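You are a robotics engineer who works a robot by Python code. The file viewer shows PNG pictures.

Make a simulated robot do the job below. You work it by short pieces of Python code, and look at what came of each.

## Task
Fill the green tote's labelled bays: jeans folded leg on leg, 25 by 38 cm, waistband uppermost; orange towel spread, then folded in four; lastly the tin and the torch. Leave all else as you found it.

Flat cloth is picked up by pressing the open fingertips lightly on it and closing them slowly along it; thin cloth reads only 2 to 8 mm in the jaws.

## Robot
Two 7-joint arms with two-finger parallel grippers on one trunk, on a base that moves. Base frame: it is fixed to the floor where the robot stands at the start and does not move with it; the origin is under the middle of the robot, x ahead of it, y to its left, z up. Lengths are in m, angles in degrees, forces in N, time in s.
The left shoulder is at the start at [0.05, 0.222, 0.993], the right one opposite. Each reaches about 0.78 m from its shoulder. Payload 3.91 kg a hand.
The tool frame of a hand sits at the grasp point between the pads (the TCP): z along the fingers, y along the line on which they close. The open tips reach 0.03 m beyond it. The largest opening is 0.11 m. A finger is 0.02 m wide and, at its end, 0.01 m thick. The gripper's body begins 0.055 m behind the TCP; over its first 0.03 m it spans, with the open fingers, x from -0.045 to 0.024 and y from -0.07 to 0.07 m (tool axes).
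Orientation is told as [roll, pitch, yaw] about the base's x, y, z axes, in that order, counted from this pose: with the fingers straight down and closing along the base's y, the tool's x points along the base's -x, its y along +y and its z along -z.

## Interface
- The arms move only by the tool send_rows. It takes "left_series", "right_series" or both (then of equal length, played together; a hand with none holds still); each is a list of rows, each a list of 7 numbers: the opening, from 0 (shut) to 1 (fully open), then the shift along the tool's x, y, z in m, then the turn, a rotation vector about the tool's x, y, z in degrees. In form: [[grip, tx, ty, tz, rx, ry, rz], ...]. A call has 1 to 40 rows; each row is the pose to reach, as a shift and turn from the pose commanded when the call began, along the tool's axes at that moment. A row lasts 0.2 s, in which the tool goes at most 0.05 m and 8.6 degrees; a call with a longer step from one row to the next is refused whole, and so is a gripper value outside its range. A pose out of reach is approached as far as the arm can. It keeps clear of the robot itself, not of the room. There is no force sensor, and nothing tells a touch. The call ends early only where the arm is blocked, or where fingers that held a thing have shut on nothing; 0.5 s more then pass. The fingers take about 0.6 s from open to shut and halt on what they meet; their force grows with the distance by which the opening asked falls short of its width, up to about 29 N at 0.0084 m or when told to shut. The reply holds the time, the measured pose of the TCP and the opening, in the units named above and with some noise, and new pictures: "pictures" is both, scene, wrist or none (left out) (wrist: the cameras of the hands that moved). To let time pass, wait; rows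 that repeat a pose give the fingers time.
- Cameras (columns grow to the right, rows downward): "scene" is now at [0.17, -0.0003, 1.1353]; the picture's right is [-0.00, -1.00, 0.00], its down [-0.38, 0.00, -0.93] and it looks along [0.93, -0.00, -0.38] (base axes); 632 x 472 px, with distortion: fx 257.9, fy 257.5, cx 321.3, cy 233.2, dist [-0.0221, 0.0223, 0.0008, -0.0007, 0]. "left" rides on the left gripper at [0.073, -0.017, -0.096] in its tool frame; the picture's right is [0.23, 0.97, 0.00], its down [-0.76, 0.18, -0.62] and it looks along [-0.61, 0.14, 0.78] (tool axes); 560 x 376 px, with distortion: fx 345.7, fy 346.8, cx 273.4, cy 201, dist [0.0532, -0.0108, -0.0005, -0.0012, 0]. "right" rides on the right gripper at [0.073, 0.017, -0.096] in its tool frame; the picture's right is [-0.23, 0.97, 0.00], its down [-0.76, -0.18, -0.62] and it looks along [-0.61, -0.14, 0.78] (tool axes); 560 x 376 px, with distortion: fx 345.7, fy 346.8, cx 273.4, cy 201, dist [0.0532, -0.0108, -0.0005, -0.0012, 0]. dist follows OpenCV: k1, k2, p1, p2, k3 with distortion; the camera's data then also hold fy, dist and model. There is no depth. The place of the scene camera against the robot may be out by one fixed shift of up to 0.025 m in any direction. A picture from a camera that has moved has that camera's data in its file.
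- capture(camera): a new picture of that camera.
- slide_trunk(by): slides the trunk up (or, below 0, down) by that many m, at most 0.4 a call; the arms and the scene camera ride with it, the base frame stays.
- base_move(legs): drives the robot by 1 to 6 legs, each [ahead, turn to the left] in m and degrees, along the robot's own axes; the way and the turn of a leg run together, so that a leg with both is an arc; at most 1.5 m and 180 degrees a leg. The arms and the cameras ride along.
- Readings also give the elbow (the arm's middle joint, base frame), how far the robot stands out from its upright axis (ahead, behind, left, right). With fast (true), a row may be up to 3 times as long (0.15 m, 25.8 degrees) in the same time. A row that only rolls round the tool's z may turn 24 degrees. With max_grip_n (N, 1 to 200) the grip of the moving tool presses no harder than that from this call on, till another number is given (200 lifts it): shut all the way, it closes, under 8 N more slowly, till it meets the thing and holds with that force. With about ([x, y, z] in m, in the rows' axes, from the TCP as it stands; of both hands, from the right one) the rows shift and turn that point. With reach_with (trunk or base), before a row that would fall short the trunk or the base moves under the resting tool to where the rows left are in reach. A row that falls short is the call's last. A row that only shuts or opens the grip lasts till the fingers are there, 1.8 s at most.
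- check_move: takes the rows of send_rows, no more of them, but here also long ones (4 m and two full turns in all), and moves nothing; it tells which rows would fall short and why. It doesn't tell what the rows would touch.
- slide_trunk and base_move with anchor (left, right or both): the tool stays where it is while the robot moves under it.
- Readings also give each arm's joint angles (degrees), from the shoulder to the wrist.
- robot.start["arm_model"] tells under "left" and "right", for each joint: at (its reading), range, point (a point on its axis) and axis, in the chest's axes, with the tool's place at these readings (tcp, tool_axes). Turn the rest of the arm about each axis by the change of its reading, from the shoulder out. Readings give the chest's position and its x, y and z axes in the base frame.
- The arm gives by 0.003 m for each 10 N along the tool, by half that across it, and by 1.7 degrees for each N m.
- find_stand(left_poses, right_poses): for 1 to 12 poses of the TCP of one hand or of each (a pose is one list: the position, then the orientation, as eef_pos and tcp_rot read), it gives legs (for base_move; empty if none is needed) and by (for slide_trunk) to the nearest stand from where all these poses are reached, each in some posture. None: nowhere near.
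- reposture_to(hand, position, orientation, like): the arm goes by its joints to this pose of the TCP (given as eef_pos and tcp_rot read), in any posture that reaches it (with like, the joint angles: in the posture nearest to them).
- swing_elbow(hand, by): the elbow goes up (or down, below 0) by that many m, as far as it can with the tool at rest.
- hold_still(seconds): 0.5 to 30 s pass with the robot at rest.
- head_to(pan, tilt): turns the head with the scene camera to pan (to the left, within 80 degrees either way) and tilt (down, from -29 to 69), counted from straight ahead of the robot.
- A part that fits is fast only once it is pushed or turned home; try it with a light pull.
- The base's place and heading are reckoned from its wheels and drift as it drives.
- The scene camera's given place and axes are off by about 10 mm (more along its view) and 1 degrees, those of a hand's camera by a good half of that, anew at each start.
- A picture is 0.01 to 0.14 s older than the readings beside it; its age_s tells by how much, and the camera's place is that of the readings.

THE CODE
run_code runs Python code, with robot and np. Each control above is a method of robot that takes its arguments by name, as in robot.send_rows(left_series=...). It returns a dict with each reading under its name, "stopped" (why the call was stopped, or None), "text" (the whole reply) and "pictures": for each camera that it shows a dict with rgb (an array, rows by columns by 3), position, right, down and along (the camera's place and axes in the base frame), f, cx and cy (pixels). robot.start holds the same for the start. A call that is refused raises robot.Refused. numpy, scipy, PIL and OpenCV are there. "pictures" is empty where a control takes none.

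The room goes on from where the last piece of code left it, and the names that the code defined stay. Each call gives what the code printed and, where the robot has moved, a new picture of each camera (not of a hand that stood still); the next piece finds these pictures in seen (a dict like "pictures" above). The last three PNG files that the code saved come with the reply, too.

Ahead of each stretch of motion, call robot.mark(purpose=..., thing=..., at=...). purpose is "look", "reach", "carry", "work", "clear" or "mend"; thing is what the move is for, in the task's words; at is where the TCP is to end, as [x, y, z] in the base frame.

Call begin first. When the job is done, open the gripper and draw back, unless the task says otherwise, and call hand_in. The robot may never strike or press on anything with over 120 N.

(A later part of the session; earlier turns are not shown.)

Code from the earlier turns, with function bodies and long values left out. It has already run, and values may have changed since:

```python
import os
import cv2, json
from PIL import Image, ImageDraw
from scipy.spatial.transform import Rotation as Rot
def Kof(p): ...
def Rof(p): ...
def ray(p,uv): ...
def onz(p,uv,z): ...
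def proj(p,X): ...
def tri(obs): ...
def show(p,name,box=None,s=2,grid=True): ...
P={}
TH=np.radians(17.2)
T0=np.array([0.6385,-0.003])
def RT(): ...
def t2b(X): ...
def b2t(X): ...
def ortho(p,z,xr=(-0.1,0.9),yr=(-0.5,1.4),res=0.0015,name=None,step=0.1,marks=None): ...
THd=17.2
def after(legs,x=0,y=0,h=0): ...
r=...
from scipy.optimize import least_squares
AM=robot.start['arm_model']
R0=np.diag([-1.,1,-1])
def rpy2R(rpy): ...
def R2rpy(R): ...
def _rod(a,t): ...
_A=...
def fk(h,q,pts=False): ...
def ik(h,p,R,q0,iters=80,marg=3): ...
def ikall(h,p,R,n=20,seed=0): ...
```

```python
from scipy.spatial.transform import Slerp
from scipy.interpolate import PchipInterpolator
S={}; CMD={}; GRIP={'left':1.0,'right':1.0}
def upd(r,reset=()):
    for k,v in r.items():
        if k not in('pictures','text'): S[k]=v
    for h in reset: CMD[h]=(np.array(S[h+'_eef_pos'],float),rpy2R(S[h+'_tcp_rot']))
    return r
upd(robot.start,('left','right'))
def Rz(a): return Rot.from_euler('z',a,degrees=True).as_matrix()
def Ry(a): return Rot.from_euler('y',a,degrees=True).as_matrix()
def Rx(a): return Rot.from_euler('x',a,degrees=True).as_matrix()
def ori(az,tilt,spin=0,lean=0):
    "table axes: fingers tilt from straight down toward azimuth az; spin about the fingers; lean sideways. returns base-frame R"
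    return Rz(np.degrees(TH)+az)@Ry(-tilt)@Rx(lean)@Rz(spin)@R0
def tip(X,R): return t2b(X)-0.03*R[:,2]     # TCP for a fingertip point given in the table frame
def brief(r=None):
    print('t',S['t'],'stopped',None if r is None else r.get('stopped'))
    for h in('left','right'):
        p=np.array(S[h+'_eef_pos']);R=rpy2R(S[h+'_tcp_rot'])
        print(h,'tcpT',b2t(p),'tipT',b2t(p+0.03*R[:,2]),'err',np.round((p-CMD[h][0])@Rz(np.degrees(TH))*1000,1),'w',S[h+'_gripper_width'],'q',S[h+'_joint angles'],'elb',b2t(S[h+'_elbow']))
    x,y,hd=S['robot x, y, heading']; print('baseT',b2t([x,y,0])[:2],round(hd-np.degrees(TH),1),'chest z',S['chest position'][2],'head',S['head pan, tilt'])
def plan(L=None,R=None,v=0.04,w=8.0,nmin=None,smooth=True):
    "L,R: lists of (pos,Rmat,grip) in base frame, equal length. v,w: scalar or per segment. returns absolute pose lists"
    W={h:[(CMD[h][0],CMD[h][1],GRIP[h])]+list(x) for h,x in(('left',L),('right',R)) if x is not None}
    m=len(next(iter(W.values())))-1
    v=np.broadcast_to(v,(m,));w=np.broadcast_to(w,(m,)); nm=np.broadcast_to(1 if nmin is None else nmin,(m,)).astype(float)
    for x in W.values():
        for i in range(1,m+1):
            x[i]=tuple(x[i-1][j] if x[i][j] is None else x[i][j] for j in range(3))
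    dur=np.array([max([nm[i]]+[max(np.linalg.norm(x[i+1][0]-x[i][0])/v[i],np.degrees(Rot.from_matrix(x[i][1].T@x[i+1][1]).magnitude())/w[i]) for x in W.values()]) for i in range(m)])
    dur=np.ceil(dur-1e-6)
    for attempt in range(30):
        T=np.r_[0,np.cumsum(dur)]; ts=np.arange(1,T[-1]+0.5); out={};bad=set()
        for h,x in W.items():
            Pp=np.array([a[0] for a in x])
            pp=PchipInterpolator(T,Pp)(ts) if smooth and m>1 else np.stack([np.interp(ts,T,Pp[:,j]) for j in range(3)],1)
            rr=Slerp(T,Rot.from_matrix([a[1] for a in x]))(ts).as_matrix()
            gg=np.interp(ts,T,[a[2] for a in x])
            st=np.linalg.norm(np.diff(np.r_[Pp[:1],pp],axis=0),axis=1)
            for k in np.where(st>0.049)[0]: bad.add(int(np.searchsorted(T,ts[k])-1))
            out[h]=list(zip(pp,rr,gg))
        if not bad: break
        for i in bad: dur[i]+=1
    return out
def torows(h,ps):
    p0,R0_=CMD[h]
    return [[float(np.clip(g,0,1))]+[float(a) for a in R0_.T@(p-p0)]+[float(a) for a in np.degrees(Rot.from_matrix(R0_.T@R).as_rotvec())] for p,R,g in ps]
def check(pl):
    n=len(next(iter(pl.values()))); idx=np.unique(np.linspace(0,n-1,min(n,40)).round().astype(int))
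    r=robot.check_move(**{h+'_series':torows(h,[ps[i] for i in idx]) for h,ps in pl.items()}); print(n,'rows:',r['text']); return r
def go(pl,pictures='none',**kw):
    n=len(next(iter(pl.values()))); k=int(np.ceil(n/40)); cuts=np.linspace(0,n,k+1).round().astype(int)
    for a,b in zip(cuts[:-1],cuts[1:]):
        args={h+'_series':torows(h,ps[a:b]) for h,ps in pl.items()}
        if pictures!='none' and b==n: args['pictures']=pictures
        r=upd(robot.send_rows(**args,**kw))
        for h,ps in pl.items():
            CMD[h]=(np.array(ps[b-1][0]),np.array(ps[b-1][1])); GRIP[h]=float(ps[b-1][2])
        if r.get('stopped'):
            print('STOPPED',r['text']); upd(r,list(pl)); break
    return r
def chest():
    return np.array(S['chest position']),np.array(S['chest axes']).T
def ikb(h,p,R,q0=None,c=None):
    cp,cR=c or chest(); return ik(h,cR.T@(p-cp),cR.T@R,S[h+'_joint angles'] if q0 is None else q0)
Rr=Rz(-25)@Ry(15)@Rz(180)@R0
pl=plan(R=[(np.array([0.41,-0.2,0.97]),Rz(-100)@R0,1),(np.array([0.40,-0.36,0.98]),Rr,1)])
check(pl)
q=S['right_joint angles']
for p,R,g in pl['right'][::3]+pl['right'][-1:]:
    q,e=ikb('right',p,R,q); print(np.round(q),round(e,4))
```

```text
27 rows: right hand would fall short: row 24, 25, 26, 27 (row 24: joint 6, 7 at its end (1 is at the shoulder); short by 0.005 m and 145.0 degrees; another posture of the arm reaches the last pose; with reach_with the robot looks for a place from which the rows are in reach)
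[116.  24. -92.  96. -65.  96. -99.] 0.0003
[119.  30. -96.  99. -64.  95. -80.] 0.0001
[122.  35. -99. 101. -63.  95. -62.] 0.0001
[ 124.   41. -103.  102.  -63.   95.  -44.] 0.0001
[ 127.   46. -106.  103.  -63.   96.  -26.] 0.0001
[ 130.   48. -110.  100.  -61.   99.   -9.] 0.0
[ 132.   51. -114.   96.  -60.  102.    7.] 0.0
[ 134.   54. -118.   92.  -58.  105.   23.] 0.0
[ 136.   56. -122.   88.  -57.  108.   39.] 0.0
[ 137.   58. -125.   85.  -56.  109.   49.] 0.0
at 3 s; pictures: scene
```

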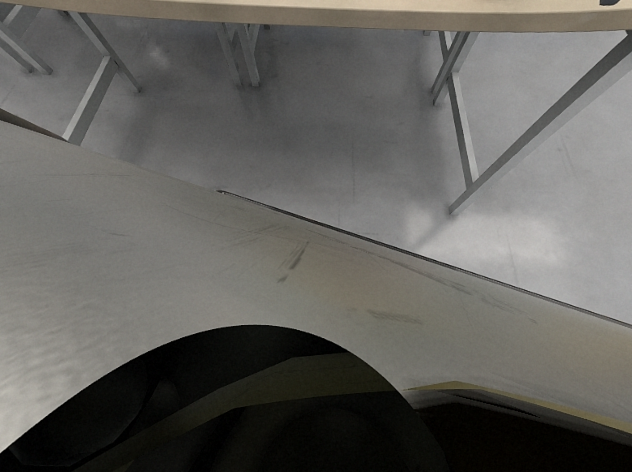

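```python
def torows(h,ps):
    p0,R0_=CMD[h]; out=[]; prev=np.zeros(3)
    for p,R,g in ps:
        rv=np.degrees(Rot.from_matrix(R0_.T@R).as_rotvec()); n=np.linalg.norm(rv)
        if n>1e-6:
            alt=rv-360*rv/n
            if np.linalg.norm(alt-prev)<np.linalg.norm(rv-prev): rv=alt
        prev=rv
        out.append([float(np.clip(g,0,1))]+[float(a) for a in R0_.T@(p-p0)]+[float(a) for a in rv])
    return out
check(pl)
Rl=Rz(25)@Rz(180)@R0
q1,e=ikb('left',np.array([0.42,0.40,0.98]),Rl,[110,55,-100,90,-70,90,-40]); print(np.round(q1),e, fk('left',q1,True)[2][3])
q0=np.array(S['left_joint angles'])
for s in np.linspace(0,1,9):
    p,R,J,_=fk('left',q0+(q1-q0)*s,True); print(round(s,2),p,R[:,2],J[3])
# does the present left posture reach a far grasp?
far=plan(L=[(np.array([0.45,0.4,1.0]),Rz(100)@R0,1),(np.array([0.68,0.42,0.87]),Rz(20)@Ry(-40)@Rz(180)@R0,1)]); check(far)
far=plan(L=[(np.array([0.45,0.4,1.0]),Rz(-80)@R0,1),(np.array([0.68,0.42,0.87]),Rz(20)@Ry(-40)@Rz(180)@R0,1)]); check(far)
far=plan(L=[(np.array([0.68,0.42,0.87]),Rz(20)@Ry(-40)@R0,1)]); check(far)
```

```text
27 rows: every row is in reach
[ 128.   66. -106.   89.  -75.  109.   48.] 1.698920173056702e-05 [0.1625 0.4868 0.0799]
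0.0 [0.428  0.3717 0.0448] [-0.0006  0.0002 -1.    ] [0.1514 0.435  0.1829]
0.12 [0.4627 0.5256 0.0944] [ 0.5213  0.3142 -0.7934] [0.0854 0.4658 0.1686]
0.25 [0.4561 0.6392 0.1505] [ 0.7699  0.5289 -0.3571] [0.0393 0.4905 0.1301]
0.38 [0.4546 0.668  0.1816] [0.8858 0.459  0.0682] [0.0212 0.508  0.0805]
0.5 [0.4779 0.605  0.1809] [0.943  0.0879 0.3209] [0.0319 0.5179 0.0352]
0.62 [0.4988 0.4793 0.1446] [ 0.8537 -0.4459  0.2689] [0.0645 0.5201 0.0076]
0.75 [0.4882 0.3621 0.0711] [ 0.5677 -0.8105 -0.144 ] [0.1067 0.5151 0.0062]
0.88 [ 0.4558  0.3327 -0.0064] [ 0.2344 -0.6535 -0.7197] [0.1438 0.5036 0.0323]
1.0 [ 0.42    0.4    -0.0126] [ 0.0001  0.     -1.    ] [0.1625 0.4868 0.0799]
27 rows: left hand would fall short: row 24, 25, 26, 27 (row 24: joint 2, 7 at its end (1 is at the shoulder); short by 0.012 m and 4.0 degrees; another posture of the arm reaches the last pose; with reach_with the robot looks for a place from which the rows are in reach)
21 rows: every row is in reach
8 rows: every row is in reach
at 3 s; pictures: scene
```

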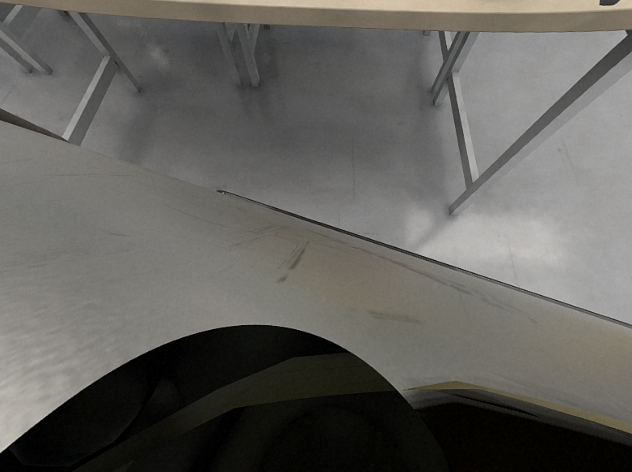

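```python
robot.mark(purpose='reach',thing='jeans (ready pose, right hand)',at=[0.40,-0.36,0.98])
r=go(pl,pictures='wrist'); P['r1']=r['pictures']['right']
robot.mark(purpose='reach',thing='jeans (ready pose, left hand)',at=[0.42,0.40,0.98])
try:
    r=upd(robot.reposture_to(hand='left',position=[0.42,0.40,0.98],orientation=[float(a) for a in R2rpy(Rl)],like=[float(a) for a in q1]),('left',))
    print(r['text'])
except robot.Refused as e: print('refused',e)
brief(r)
show(P['r1'],'a.png')
```

```text
t: 15.4
left_eef_pos: [0.4204, 0.3997, 0.9802]
left_tcp_rot: [-0.2, 0.1, -155.1]
left_gripper_width: 0.1101
left_joint angles: [127.5, 66.1, -106.0, 88.6, -75.6, 108.9, 47.7]
left_elbow: [0.163, 0.486, 1.073]
right_eef_pos: [0.4006, -0.3601, 0.98]
right_tcp_rot: [0.2, -15.2, 155.1]
right_gripper_width: 0.1101
right_joint angles: [136.9, 58.1, -124.5, 84.9, -56.3, 109.5, 49.0]
right_elbow: [0.175, -0.466, 1.11]
trunk travel left (down, up): [-0.235, 0.248]
robot x, y, heading: [-0.0016, 0.0012, -0.1]
stands out: [0.51, 0.29, 0.55, 0.53]
chest position: [0.0, -0.0, 0.9929]
chest axes: [[1.0, 0.0, 0.0], [0.0, 1.0, 0.0], [0.0, 0.0, 1.0]]
head pan, tilt: [20.1, 68.7]
t 15.4 stopped None
left tcpT [-0.0893  0.4492  0.9802] tipT [-0.0892  0.4493  0.9502] err [0. 0. 0.] w 0.1101 q [127.5, 66.1, -106.0, 88.6, -75.6, 108.9, 47.7] elb [-0.3096  0.6077  1.073 ]
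right tcpT [-0.3329 -0.2708  0.98  ] tipT [-0.3388 -0.2656  0.951 ] err [ 0.5 -0.3  0. ] w 0.1101 q [136.9, 58.1, -124.5, 84.9, -56.3, 109.5, 49.0] elb [-0.5797 -0.3052  1.11  ]
baseT [-0.6102  0.1933] -17.3 chest z 0.9929 head [20.1, 68.7]
at 15 s; pictures: scene, right, left, a.png
```

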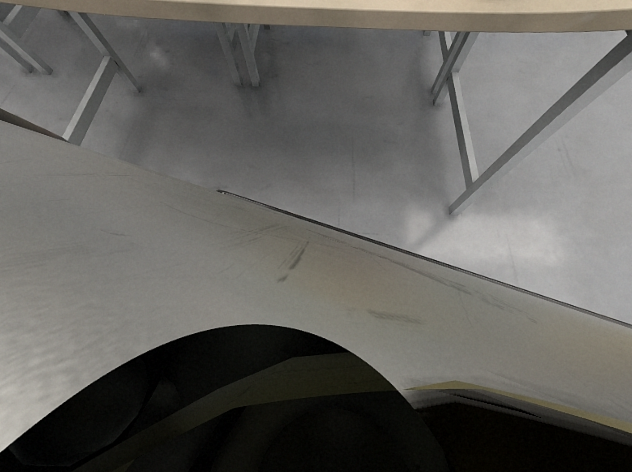

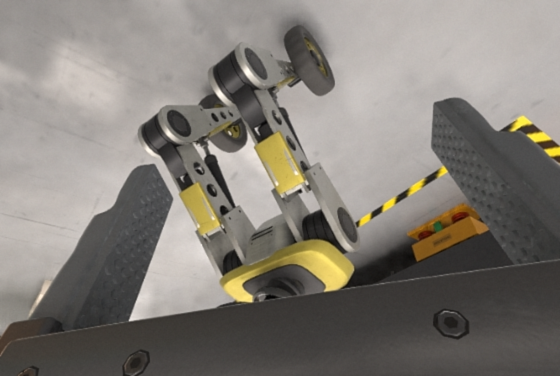

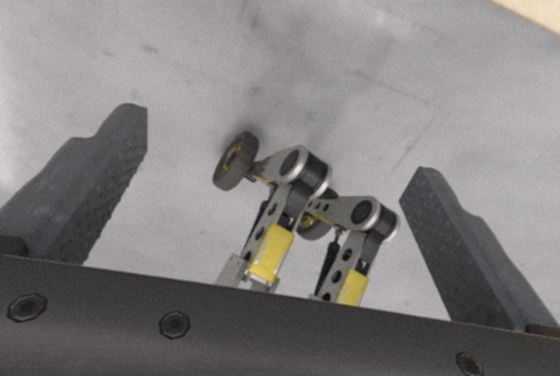

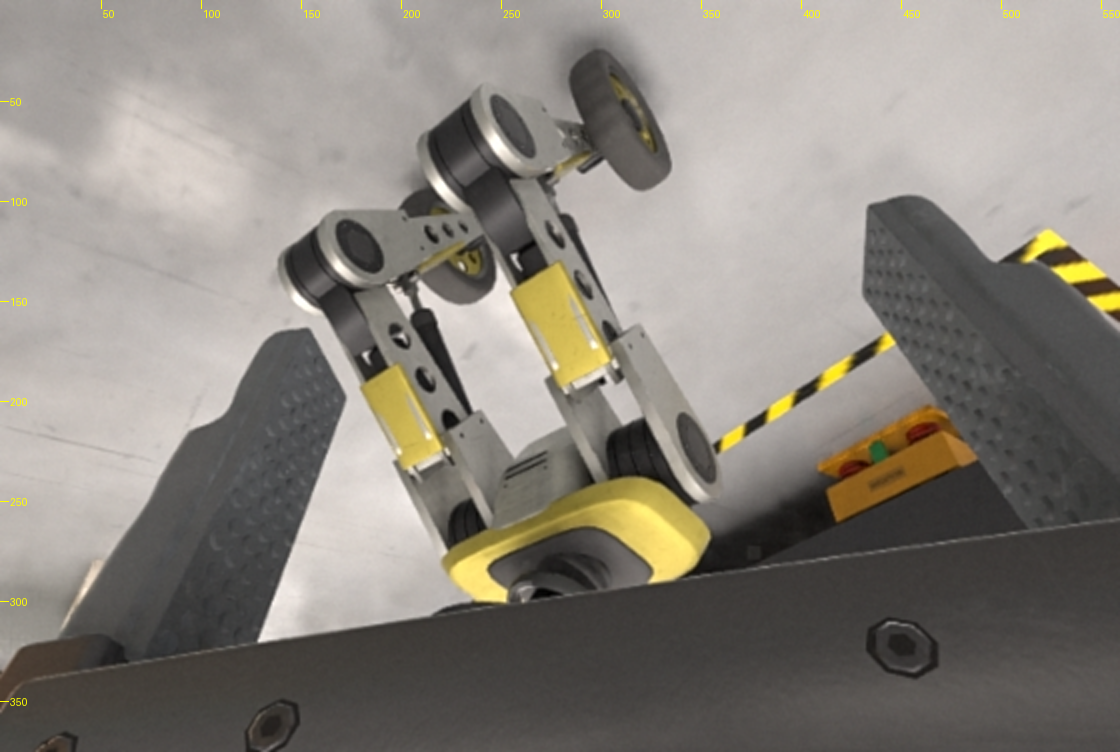

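```python
def symtri(p,uvR,uvL):
    o=np.array(p['position']); d1=ray(p,uvR)[0]; d2=ray(p,uvL)[0]*[1,-1,1]; o2=o*[1,-1,1]
    A=np.zeros((3,3));b=np.zeros(3)
    for oo,d in((o,d1),(o2,d2)):
        M=np.eye(3)-np.outer(d,d);A+=M;b+=M@oo
    return np.linalg.solve(A,b)
print('pelvis',symtri(P['r1'],(322,245),(226,280)))
print('knee',symtri(P['r1'],(256,63),(140,133)))
print('thigh',symtri(P['r1'],(294,188),(209,233)))
print('desk foot',b2t(onz(P['s1'],[(118,281)],0)),'table legs',b2t(onz(P['s1'],[(166,367)],0)),b2t(onz(P['s0'],[(418,445)],0)))
from scipy.optimize import fsolve
x0,y0=b2t([-0.0016,0.0012,0])[:2]
def f(v):
    x,y,h=after([[0,v[0]],[v[1],0],[0.22,-(v[0]-17.3)]],x0,y0,-17.3); return [x+0.36,y-0.74]
v=fsolve(f,[80,0.4]); print(v)
```

```text
pelvis [-0.0805 -0.1323  0.7053]
knee [ 0.1756 -0.1725  0.3948]
thigh [-0.0096 -0.1269  0.6025]
desk foot [[0.4138 2.231  0.    ]] table legs [[0.0469 1.2664 0.    ]] [[ 0.0284 -0.4002  0.    ]]
[94.9611  0.429 ]
at 15 s; pictures: none, as the robot has not moved
```

```python
print(onz(P['r1'],[(360,222),(440,172),(520,115),(560,160),(372,282),(420,258)],0))
for z in (0.1,0.2,0.3,0.5): print(z,onz(P['r1'],[(410,232),(470,203),(485,228)],z))
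```

```text
[[-1.1666  0.1536  0.    ]
 [-1.03   -0.3302  0.    ]
 [-0.8894 -0.678   0.    ]
 [-1.3238 -0.78    0.    ]
 [-2.0069  0.4689  0.    ]
 [-1.867   0.0503  0.    ]]
0.1 [[-1.2918 -0.0601  0.1   ]
 [-1.2262 -0.38    0.1   ]
 [-1.5366 -0.3835  0.1   ]]
0.2 [[-1.1059 -0.0975  0.2   ]
 [-1.0472 -0.3838  0.2   ]
 [-1.325  -0.3869  0.2   ]]
0.3 [[-0.92   -0.1348  0.3   ]
 [-0.8682 -0.3876  0.3   ]
 [-1.1134 -0.3903  0.3   ]]
0.5 [[-0.5482 -0.2095  0.5   ]
 [-0.5101 -0.3951  0.5   ]
 [-0.6903 -0.3972  0.5   ]]
at 15 s; pictures: none, as the robot has not moved
```

```python
robot.mark(purpose='reach',thing='jeans (stand in front of them)',at=[float(a) for a in t2b([0.06,1.14,1.2])])
r=upd(robot.slide_trunk(by=0.22),('left','right'))
r=upd(robot.head_to(pan=0,tilt=40)); P['s3']=r['pictures']['scene']
r=upd(robot.base_move(legs=[[0,float(v[0])],[float(v[1]),0],[0.22,float(-(v[0]-17.3))]]),('left','right'))
P['s4']=r['pictures']['scene']; print(r['text']); brief(r)
show(P['s3'],'a.png');show(P['s4'],'b.png')
```

```text
t: 29.9
left_eef_pos: [0.3664, 1.1027, 1.2002]
left_tcp_rot: [0.0, 0.1, -137.4]
left_gripper_width: 0.1101
left_joint angles: [127.9, 66.2, -106.5, 88.7, -75.4, 108.7, 47.6]
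left_elbow: [0.095, 1.107, 1.293]
right_eef_pos: [0.5785, 0.3724, 1.2001]
right_tcp_rot: [0.1, -15.1, 172.9]
right_gripper_width: 0.1101
right_joint angles: [137.3, 58.2, -124.8, 85.1, -56.2, 109.4, 49.0]
right_elbow: [0.396, 0.202, 1.331]
trunk travel left (down, up): [-0.455, 0.028]
robot x, y, heading: [0.0875, 0.5941, 17.9]
stands out: [0.51, 0.29, 0.55, 0.53]
chest position: [0.0881, 0.5938, 1.2128]
chest axes: [[0.9526, 0.3042, 0.0001], [-0.3042, 0.9526, -0.0001], [-0.0002, 0.0, 1.0]]
head pan, tilt: [0.0, 39.9]
t 29.9 stopped None
left tcpT [0.067  1.1367 1.2002] tipT [0.0671 1.1367 1.1702] err [0. 0. 0.] w 0.1101 q [127.9, 66.2, -106.5, 88.7, -75.4, 108.7, 47.6] elb [-0.191   1.2211  1.293 ]
right tcpT [0.0537 0.3764 1.2001] tipT [0.0465 0.3795 1.1711] err [0. 0. 0.] w 0.1101 q [137.3, 58.2, -124.8, 85.1, -56.2, 109.4, 49.0] elb [-0.171   0.2675  1.331 ]
baseT [-0.3498  0.7333] 0.7 chest z 1.2128 head [0.0, 39.9]
at 30 s; pictures: scene, right, left, a.png, b.png
```

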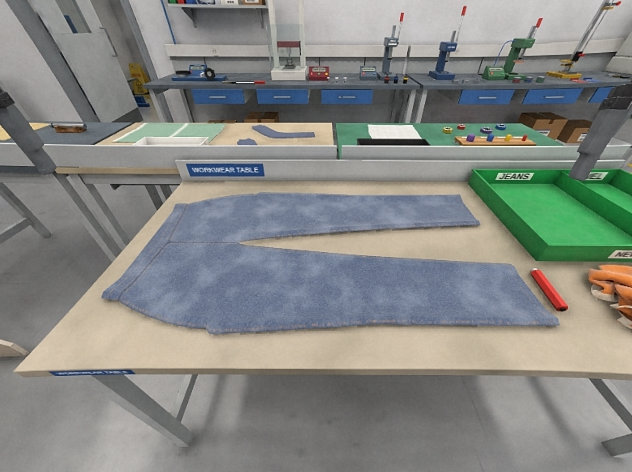

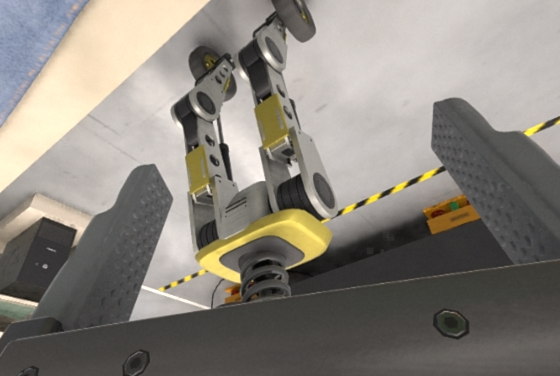

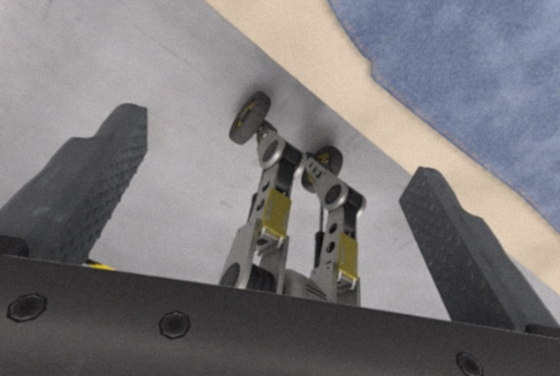

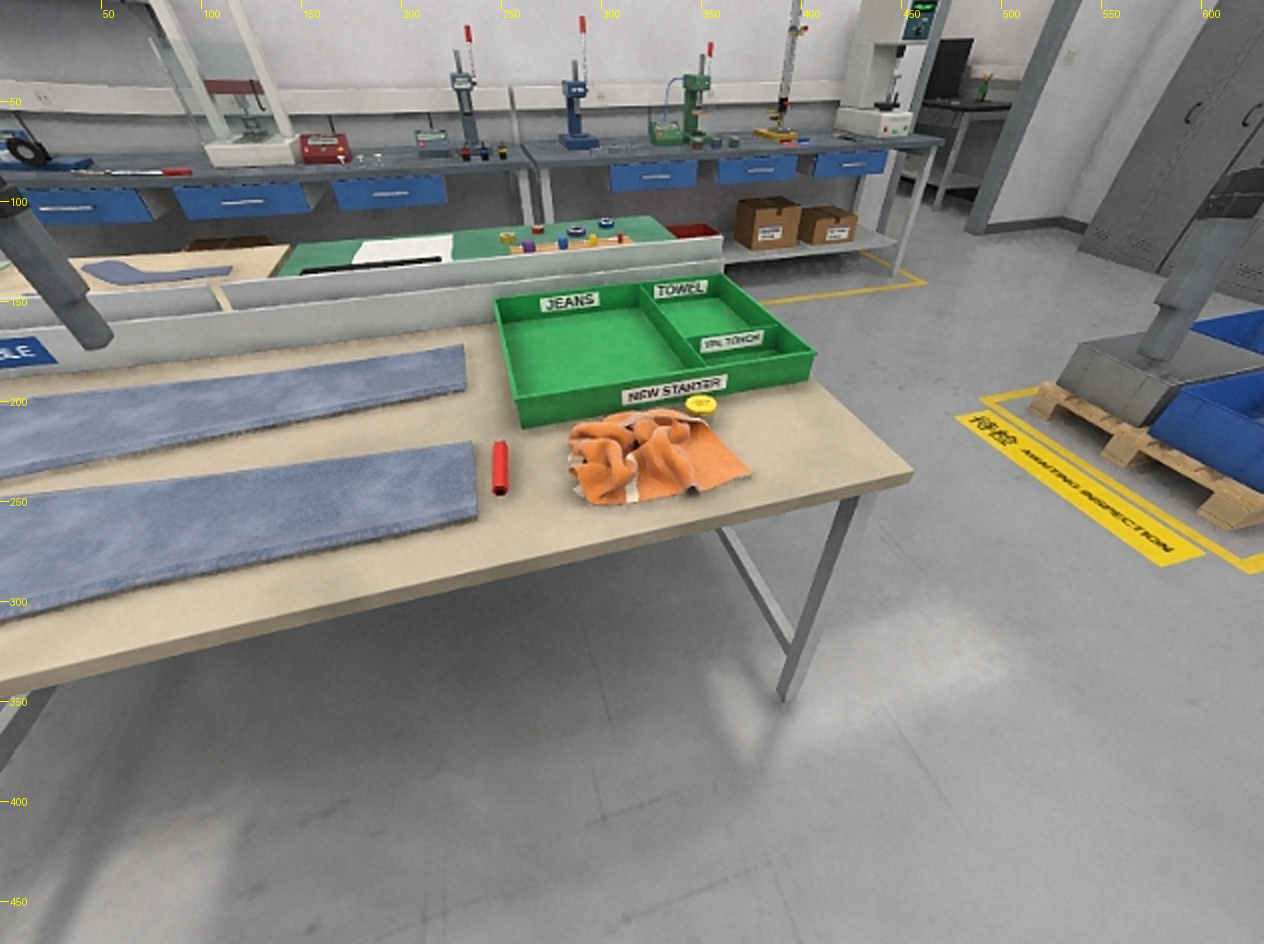

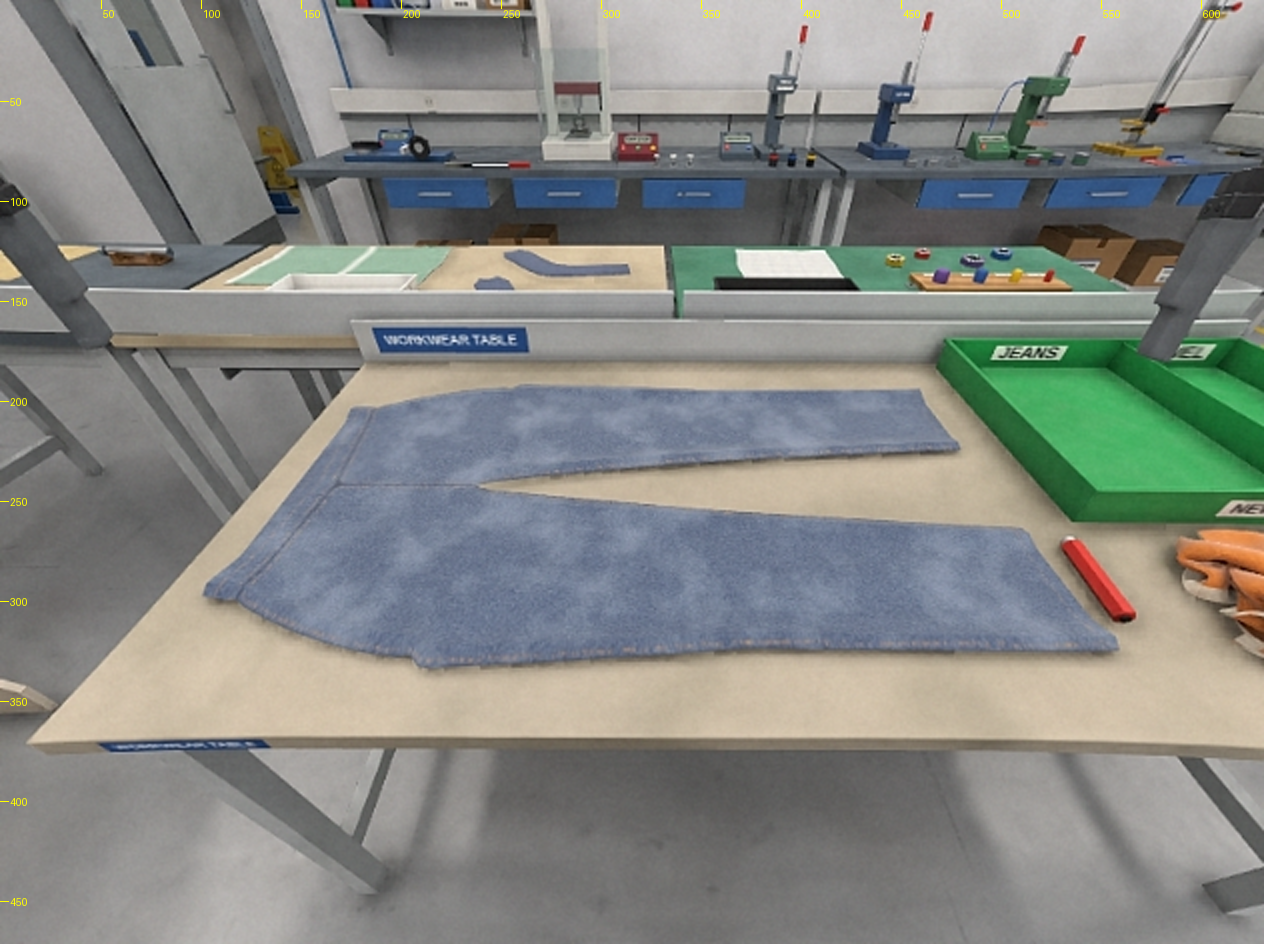

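```python
P['l4']=seen['left'];P['r4']=seen['right']
show(P['s3'],'a.png',box=(220,120,470,270),s=6)
show(P['s4'],'b.png',box=(0,150,300,400),s=5)
show(P['s4'],'c.png',box=(420,150,632,390),s=5)
```

```text
at 30 s; pictures: a.png, b.png, c.png
```

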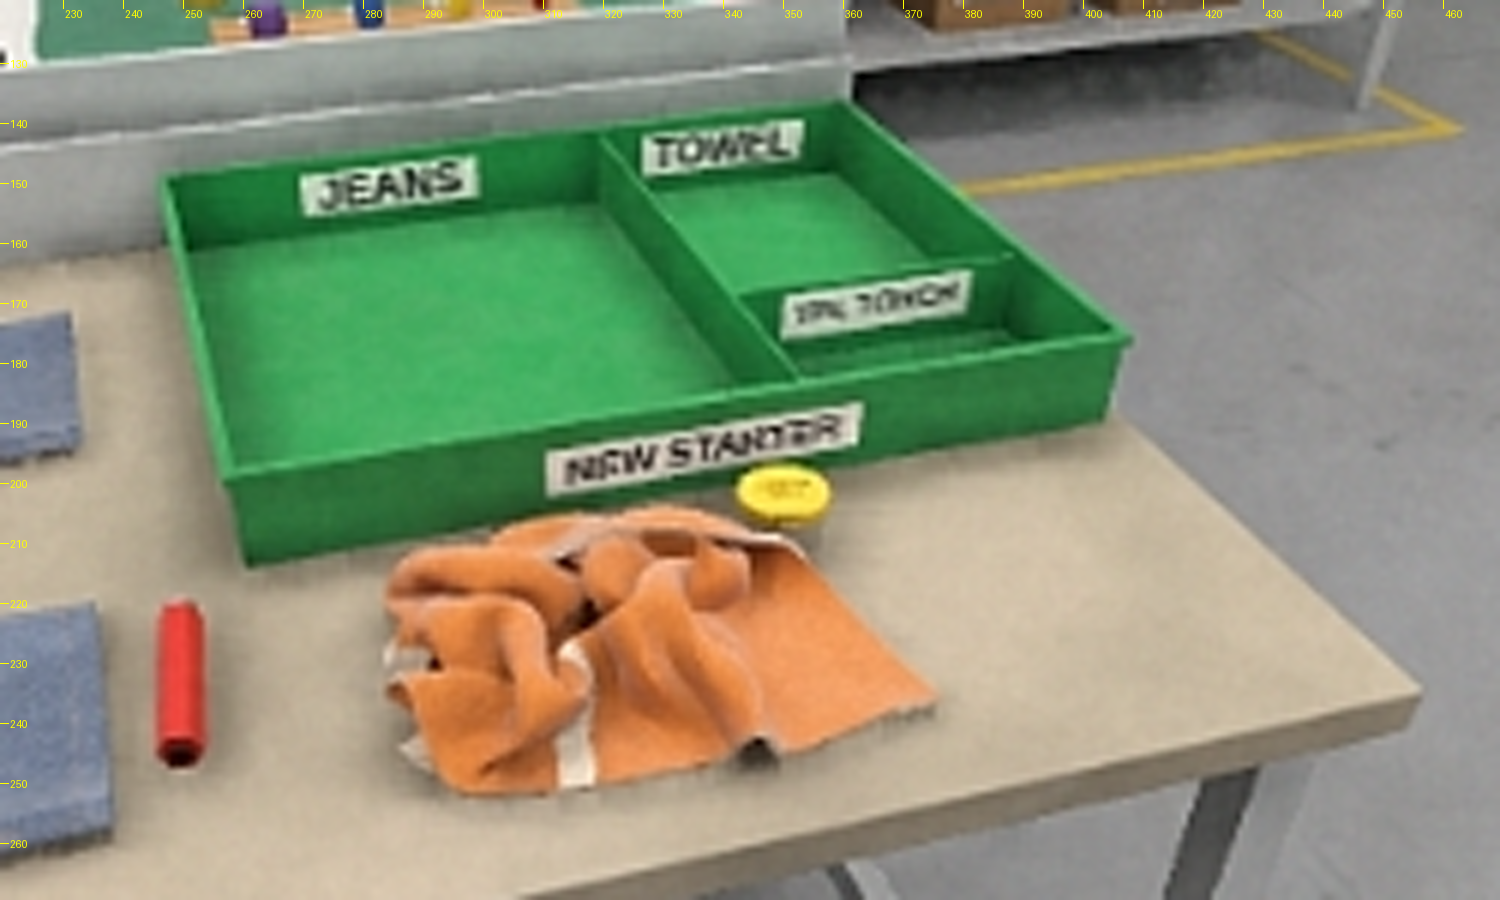

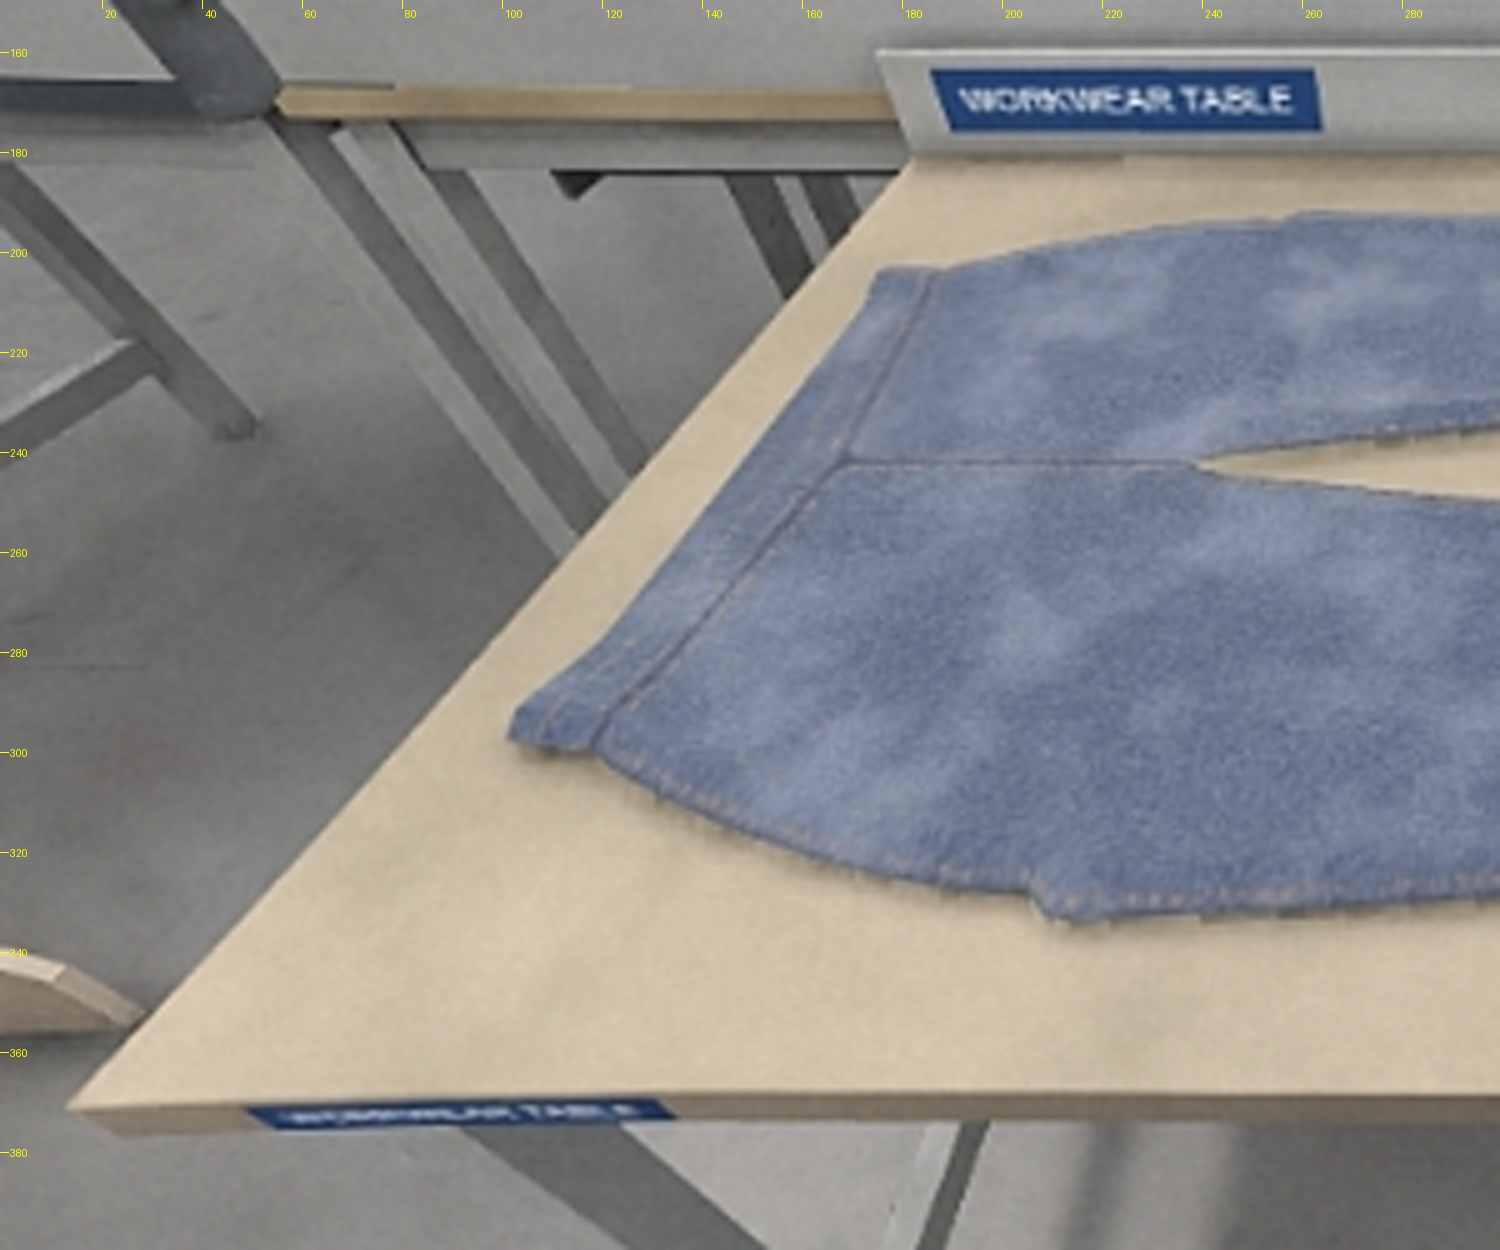

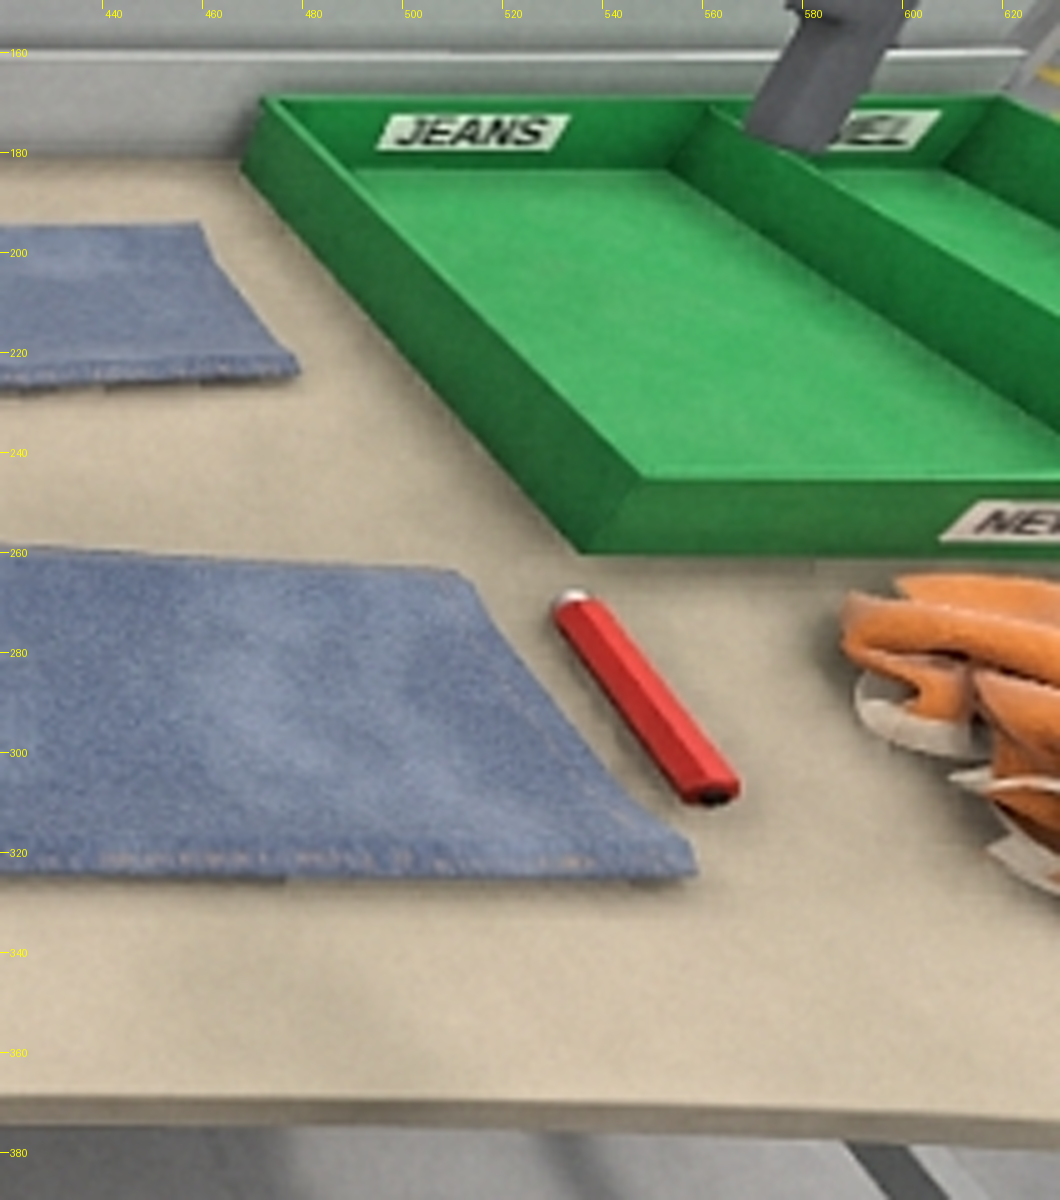

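```python
def tile(items,name,s=8):
    ims=[]
    for p,box in items:
        show(p,'_t.png',box=box,s=s); ims.append(Image.open('_t.png').copy())
    W=sum(i.size[0] for i in ims)+5*len(ims);H=max(i.size[1] for i in ims)
    I=Image.new('RGB',(W,H));x=0
    for i in ims: I.paste(i,(x,0));x+=i.size[0]+5
    os.remove('_t.png'); I.save(name)
tile([(P['s0'],(290,290,330,330)),(P['s0'],(398,290,438,330)),(P['s0'],(25,220,70,262)),(P['s1'],(258,160,345,205))],'a.png',s=7)
show(P['l4'],'b.png',s=2);show(P['r4'],'c.png',s=2)
```

```text
at 30 s; pictures: a.png, b.png, c.png
```

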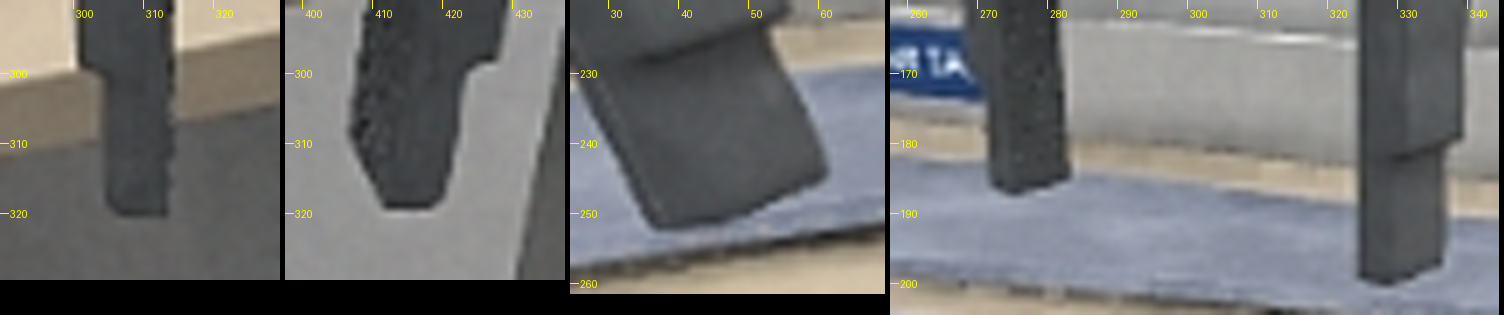

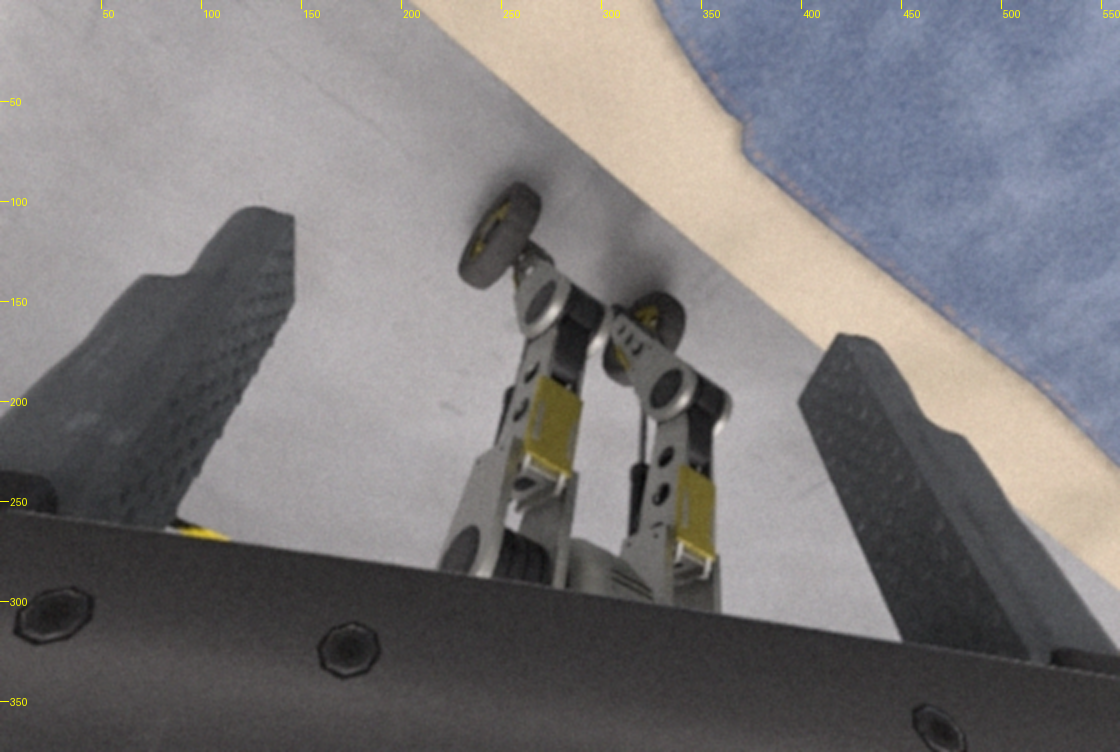

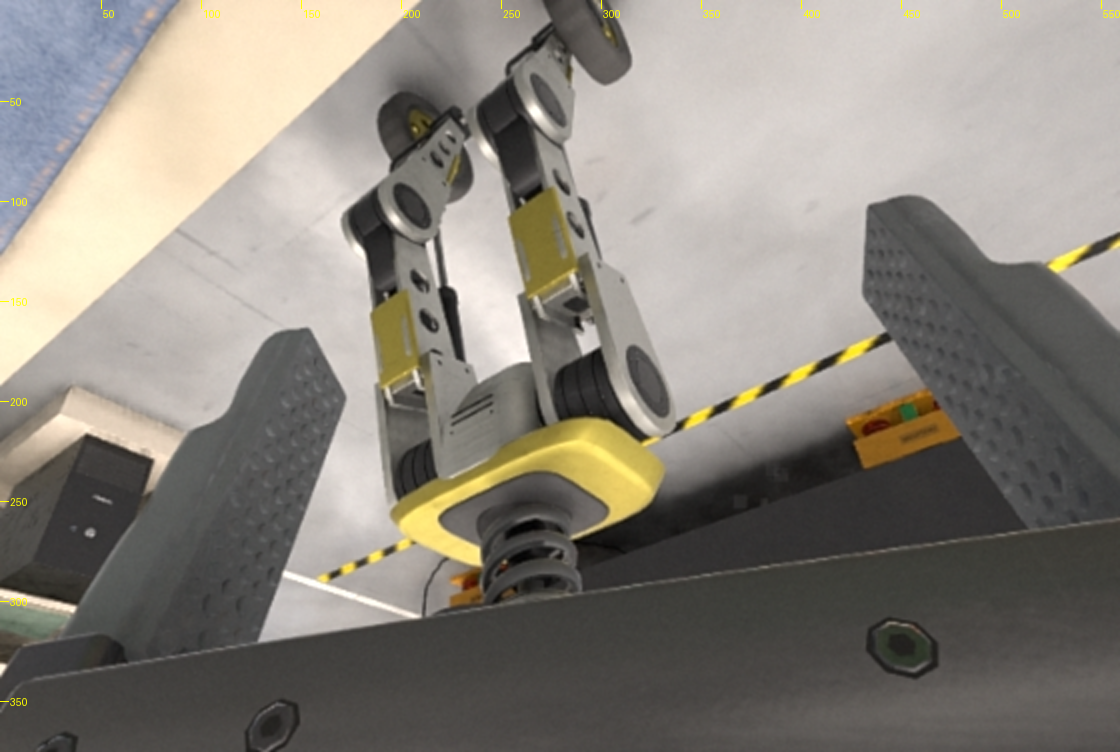

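```python
OBS=[] # (pic, name, uv)
def add(name,**k):
    for pic,uv in k.items(): OBS.append((pic,name,uv))
add('FR',s0=(480.3,265.2),s3=(456.2,234.3)); add('FL',s1=(85.8,216.3),s4=(12.7,370.3)); add('BL',s1=(230.5,174.5),s4=(182,181))
add('up',s1=(229,158.5),s4=(174.5,159.3))
add('tFLb',s0=(251.3,246.7),s1=(451.7,239.3),s3=(260.3,213.7),s4=(535.3,260))
add('tFLt',s0=(248.7,228.7),s1=(456,219.3),s3=(256.5,199),s4=(547.5,244.5))
add('tBLt',s0=(243,194),s1=(449.8,182.3),s3=(246,148.3),s4=(471.8,168.5))
add('tDBt',s0=(318.5,190),s1=(553.5,192),s3=(319.5,141.5),s4=(562,170.5))
add('tBRt',s3=(360.8,135.8),s4=(619.5,168.3))
add('J1',s0=(267,195.3),s1=(478,188),s3=(269.5,148.5),s4=(498,172.3)); add('J2',s0=(297.3,192.5),s1=(519.5,191),s3=(299,145),s4=(533.5,172.3))
add('J3',s0=(297.8,199.3),s1=(517,199.5),s3=(299,151.7),s4=(529.5,179.3)); add('J4',s0=(267.5,202.3),s1=(476.3,195.7),s3=(269.7,155.2),s4=(494.5,179.3))
add('hem',s0=(218.5,286),s1=(415.5,266.3),s3=(238,258.3),s4=(558.5,324.5),l0=(122,200))
add('torch',s0=(234,274.3),s1=(432.5,260.5),s3=(249.5,245.3),s4=(562,308.5))
add('notch',s4=(205.5,328.5),l4=(370,61))
add('legR',s0=(418,445),s3=(392,350)); add('legL',s1=(166,367),s4=(186,445))
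EDGE={'s0':[(150,327),(250,307.5),(400,280)],'s1':[(130,227),(300,265.5),(400,288.5)],'s3':[(310,268),(400,247)],'s4':[(120,368.3),(290,368),(430,368.3),(620,372.5)],
      'l0':[(20,130),(200,122.5),(350,114),(550,102)],'l4':[(215,3),(300,81),(400,166)],'r4':[(205,0),(100,97),(5,188)],'r0':[(200,308),(330,263),(440,222)]}
def refine_edge(p,pts,w=4):
    g=cv2.GaussianBlur(p['rgb'].astype(np.float32).sum(2),(0,0),0.7); pts=np.array(pts,float); d=pts[-1]-pts[0]; d/=np.linalg.norm(d); n=np.array([-d[1],d[0]]); out=[]
    for q in pts:
        t=np.arange(-w,w+.01,0.1); s=np.arange(-4,5)
        G=q+t[:,None,None]*n+s[None,:,None]*d
        v=cv2.remap(g,G[...,0].astype(np.float32),G[...,1].astype(np.float32),cv2.INTER_LINEAR,borderMode=cv2.BORDER_REPLICATE).mean(1)
        gr=np.abs(np.convolve(np.gradient(v),np.ones(9)/9,'same')); out.append(q+t[gr.argmax()]*n)
    return np.array(out)
for k in EDGE:
    e=refine_edge(P[k],EDGE[k],2.5 if k[0]=='s' else 4); print(k,np.round(e-np.array(EDGE[k]),1).tolist()); EDGE[k]=e
st0=robot.start
def toolpt(h,v): return np.array(st0[h+'_eef_pos'])+rpy2R(st0[h+'_tcp_rot'])@np.array(v)
KNOWN=[('s0',toolpt('right',[0.01,0.055,0.03]),(313.4,320.4)),('s0',toolpt('right',[0.01,-0.055,0.03]),(411.5,319.6)),
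       ('s0',toolpt('left',[0.01,-0.055,0.03]),(35.5,252.2)),('s1',toolpt('left',[0.01,-0.055,0.03]),(324.5,199.6)),('s1',toolpt('left',[-0.01,0.055,0.03]),(283.3,185.5)),('s1',toolpt('left',[0.01,0.055,0.03]),(275,187.5))]
for k,X,uv in KNOWN: print(k,proj(P[k],X),uv)
```

```text
s0 [[0.2, 0.9], [0.3, 1.5], [0.1, 0.6]]
s1 [[0.0, -0.1], [-0.2, 1.1], [-0.3, 1.5]]
s3 [[0.1, 0.3], [0.2, 0.8]]
s4 [[-0.0, 0.2], [-0.0, 0.5], [-0.0, 0.2], [-0.0, 0.9]]
l0 [[0.1, 1.5], [0.0, 0.8], [0.1, 1.4], [0.0, 0.4]]
l4 [[-2.4, 2.7], [-0.4, 0.5], [0.4, -0.5]]
r4 [[2.1, 2.3], [2.5, 2.6], [-0.3, -0.3]]
r0 [[0.7, 1.9], [1.2, 3.4], [1.2, 3.4]]
s0 [[310.5379 330.0638]] (313.4, 320.4)
s0 [[410.823  329.4312]] (411.5, 319.6)
s0 [[ 22.3759 257.5182]] (35.5, 252.2)
s1 [[322.1013 203.0228]] (324.5, 199.6)
s1 [[282.0272 187.7507]] (283.3, 185.5)
s1 [[273.3726 190.0843]] (275, 187.5)
at 30 s; pictures: none, as the robot has not moved
```

```python
EDGE.pop('r0',None)
EDGE['l4']=refine_edge(P['l4'],[(214,5),(300,81),(400,166)],4); EDGE['r4']=refine_edge(P['r4'],[(200,9),(102,100),(5,188)],4)
STAND={k:0 for k in('s0','s1','s2','s3','l0','r0')}; STAND.update(s4=1,l4=1,r4=1)
HEAD={k:0.0 for k in STAND}; HEAD.update(s4=17.9)
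CAL={'s':np.zeros(9),'l':np.zeros(9),'r':np.zeros(9)}
def corr(p,c,hd=0.0):
    R=Rof(p); q=dict(p); q['position']=np.array(p['position'])+R@c[3:6]+Rz(hd)@c[6:9]
    R2=R@Rot.from_rotvec(c[:3]).as_matrix(); q['right'],q['down'],q['along']=R2.T; return q
def solve(verbose=True,extra=None):
    names=sorted({n for _,n,_ in OBS}); ns=max(STAND.values())+1
    X0=[]
    for n in names:
        X0.append(b2t(tri([(P[k],uv) for k,m,uv in OBS if m==n])[0]))
    def unpack(x):
        cal={'s':x[:9],'l':np.r_[x[9:15],0,0,0],'r':np.r_[x[15:21],0,0,0]}; zt=x[21]; tp=x[22:22+3*ns].reshape(ns,3); pts=dict(zip(names,x[22+3*ns:].reshape(-1,3))); return cal,zt,tp,pts
    def res(x,show_=False):
        cal,zt,tp,pts=unpack(x); C={k:corr(P[k],cal[k[0]],HEAD[k]) for k in STAND}; r=[]
        def W(k,X): t=tp[STAND[k]]; return Rz(t[2])@X+[t[0],t[1],0]
        for k,n,uv in OBS:
            e=proj(C[k],W(k,pts[n]))[0]-uv; r+=list(e/(2.0 if n[:3] in('leg','hem','not') else 0.7))
            if show_ and np.abs(e).max()>1.5: print(k,n,e)
        for k,uvs in EDGE.items():
            t=tp[STAND[k]]; Xw=onz(C[k],uvs,zt); Xt=(Xw-[t[0],t[1],0])@Rz(t[2]); Xt[:,0]=0
            e=np.linalg.norm(proj(C[k],[W(k,a) for a in Xt])-uvs,axis=1)*np.sign(((Xw-[t[0],t[1],0])@Rz(t[2]))[:,0]); r+=list(e/0.7)
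            if show_: print('edge',k,e)
        for k,X,uv in KNOWN:
            e=proj(C[k],X)[0]-uv; r+=list(e/1.0)
            if show_: print('known',k,e)
        for n in('FR','FL'): r+=[pts[n][0]/0.001,(pts[n][2]-zt)/0.001]
        r+=[(pts['BL'][2]-zt)/0.002,(pts['tFLb'][2]-zt)/0.002,(pts['BL'][1]-pts['FL'][1])/0.003,(pts['FR'][1]+0.44)/0.0005,pts['legR'][2]/0.003,pts['legL'][2]/0.003]
        r+=[(pts[n][2]-pts['tFLt'][2])/0.002 for n in('tBLt','tDBt','tBRt')]
        r+=list(cal['s']/np.r_[[np.radians(0.8)]*3,0.006,0.006,0.012,[0.01]*3])
        for h in'lr': r+=list(cal[h][:6]/np.r_[[np.radians(0.5)]*3,0.003,0.003,0.006])
        for i in range(1,ns): r+=list((tp[i]-tp[i-1])/[0.02,0.02,1.5])
        if extra: r+=extra(cal,zt,tp,pts,C,show_)
        return np.array(r)
    x0=np.r_[np.zeros(21),0.8,np.tile([T0[0],T0[1],np.degrees(TH)],ns),np.ravel(X0)]
    s=least_squares(res,x0,loss='soft_l1',x_scale='jac')
    cal,zt,tp,pts=unpack(s.x)
    if verbose:
        res(s.x,True); sd=np.sqrt(np.diag(np.linalg.inv(s.jac.T@s.jac)))
        for k in cal: print(k,np.degrees(cal[k][:3]),cal[k][3:]*1000)
        print('zt',zt,'+-',sd[21]);print(tp)
        for n in names: print(n,pts[n])
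    return cal,zt,tp,pts
CAL,ZT,TP,PTS=solve()
```

```text
s1 legL [-2.924  -0.0277]
edge s0 [-0.3114 -0.2565 -0.3116]
edge s1 [-0.1293  0.1456  0.1203]
edge s3 [0.1288 0.0965]
edge s4 [-0.5224 -0.1923  0.3144 -0.0735]
edge l0 [ 0.1564 -0.1609  0.0786  0.0273]
edge l4 [ 0.2876 -0.2859  0.0674]
edge r4 [-0.043   0.1267 -0.1581]
known s0 [1.3463 0.4135]
known s0 [-0.3762 -0.2588]
known s0 [-0.3228  0.2777]
known s1 [-0.7144 -0.1003]
known s1 [ 0.4339 -0.2487]
known s1 [0.3865 0.005 ]
s [-0.0753  0.4949  0.3489] [ -5.4022   6.2864 -10.0567  -0.3642   0.8491   0.2137]
l [ 0.0438 -0.3663 -0.1707] [-1.6701 -0.6702 -0.3107  0.      0.      0.    ]
r [ 0.2122 -0.4304  0.2145] [-0.4915 -0.5377 -1.6392  0.      0.      0.    ]
zt 0.7959321929484203 +- 0.0017550376541441547
[[ 0.6284 -0.0035 16.6001]
 [ 0.6413  0.0022 16.9116]]
BL [0.7466 1.3206 0.7958]
FL [0.0006 1.3204 0.7962]
FR [ 0.0001 -0.44    0.796 ]
J1 [0.7274 0.0349 0.851 ]
J2 [ 0.7284 -0.1058  0.8523]
J3 [ 0.7277 -0.1063  0.8198]
J4 [0.7271 0.0353 0.8191]
hem [0.0897 0.2197 0.8055]
legL [ 0.0333  1.2743 -0.0001]
legR [ 0.0267 -0.3915 -0.    ]
notch [0.0813 0.9881 0.7993]
tBLt [0.7372 0.1398 0.8614]
tBRt [ 0.7384 -0.4317  0.86  ]
tDBt [ 0.7232 -0.207   0.8604]
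tFLb [0.2935 0.1354 0.7982]
tFLt [0.2905 0.1378 0.8605]
torch [0.1295 0.1848 0.8078]
up [0.7608 1.3261 0.8854]
at 30 s; pictures: none, as the robot has not moved
```

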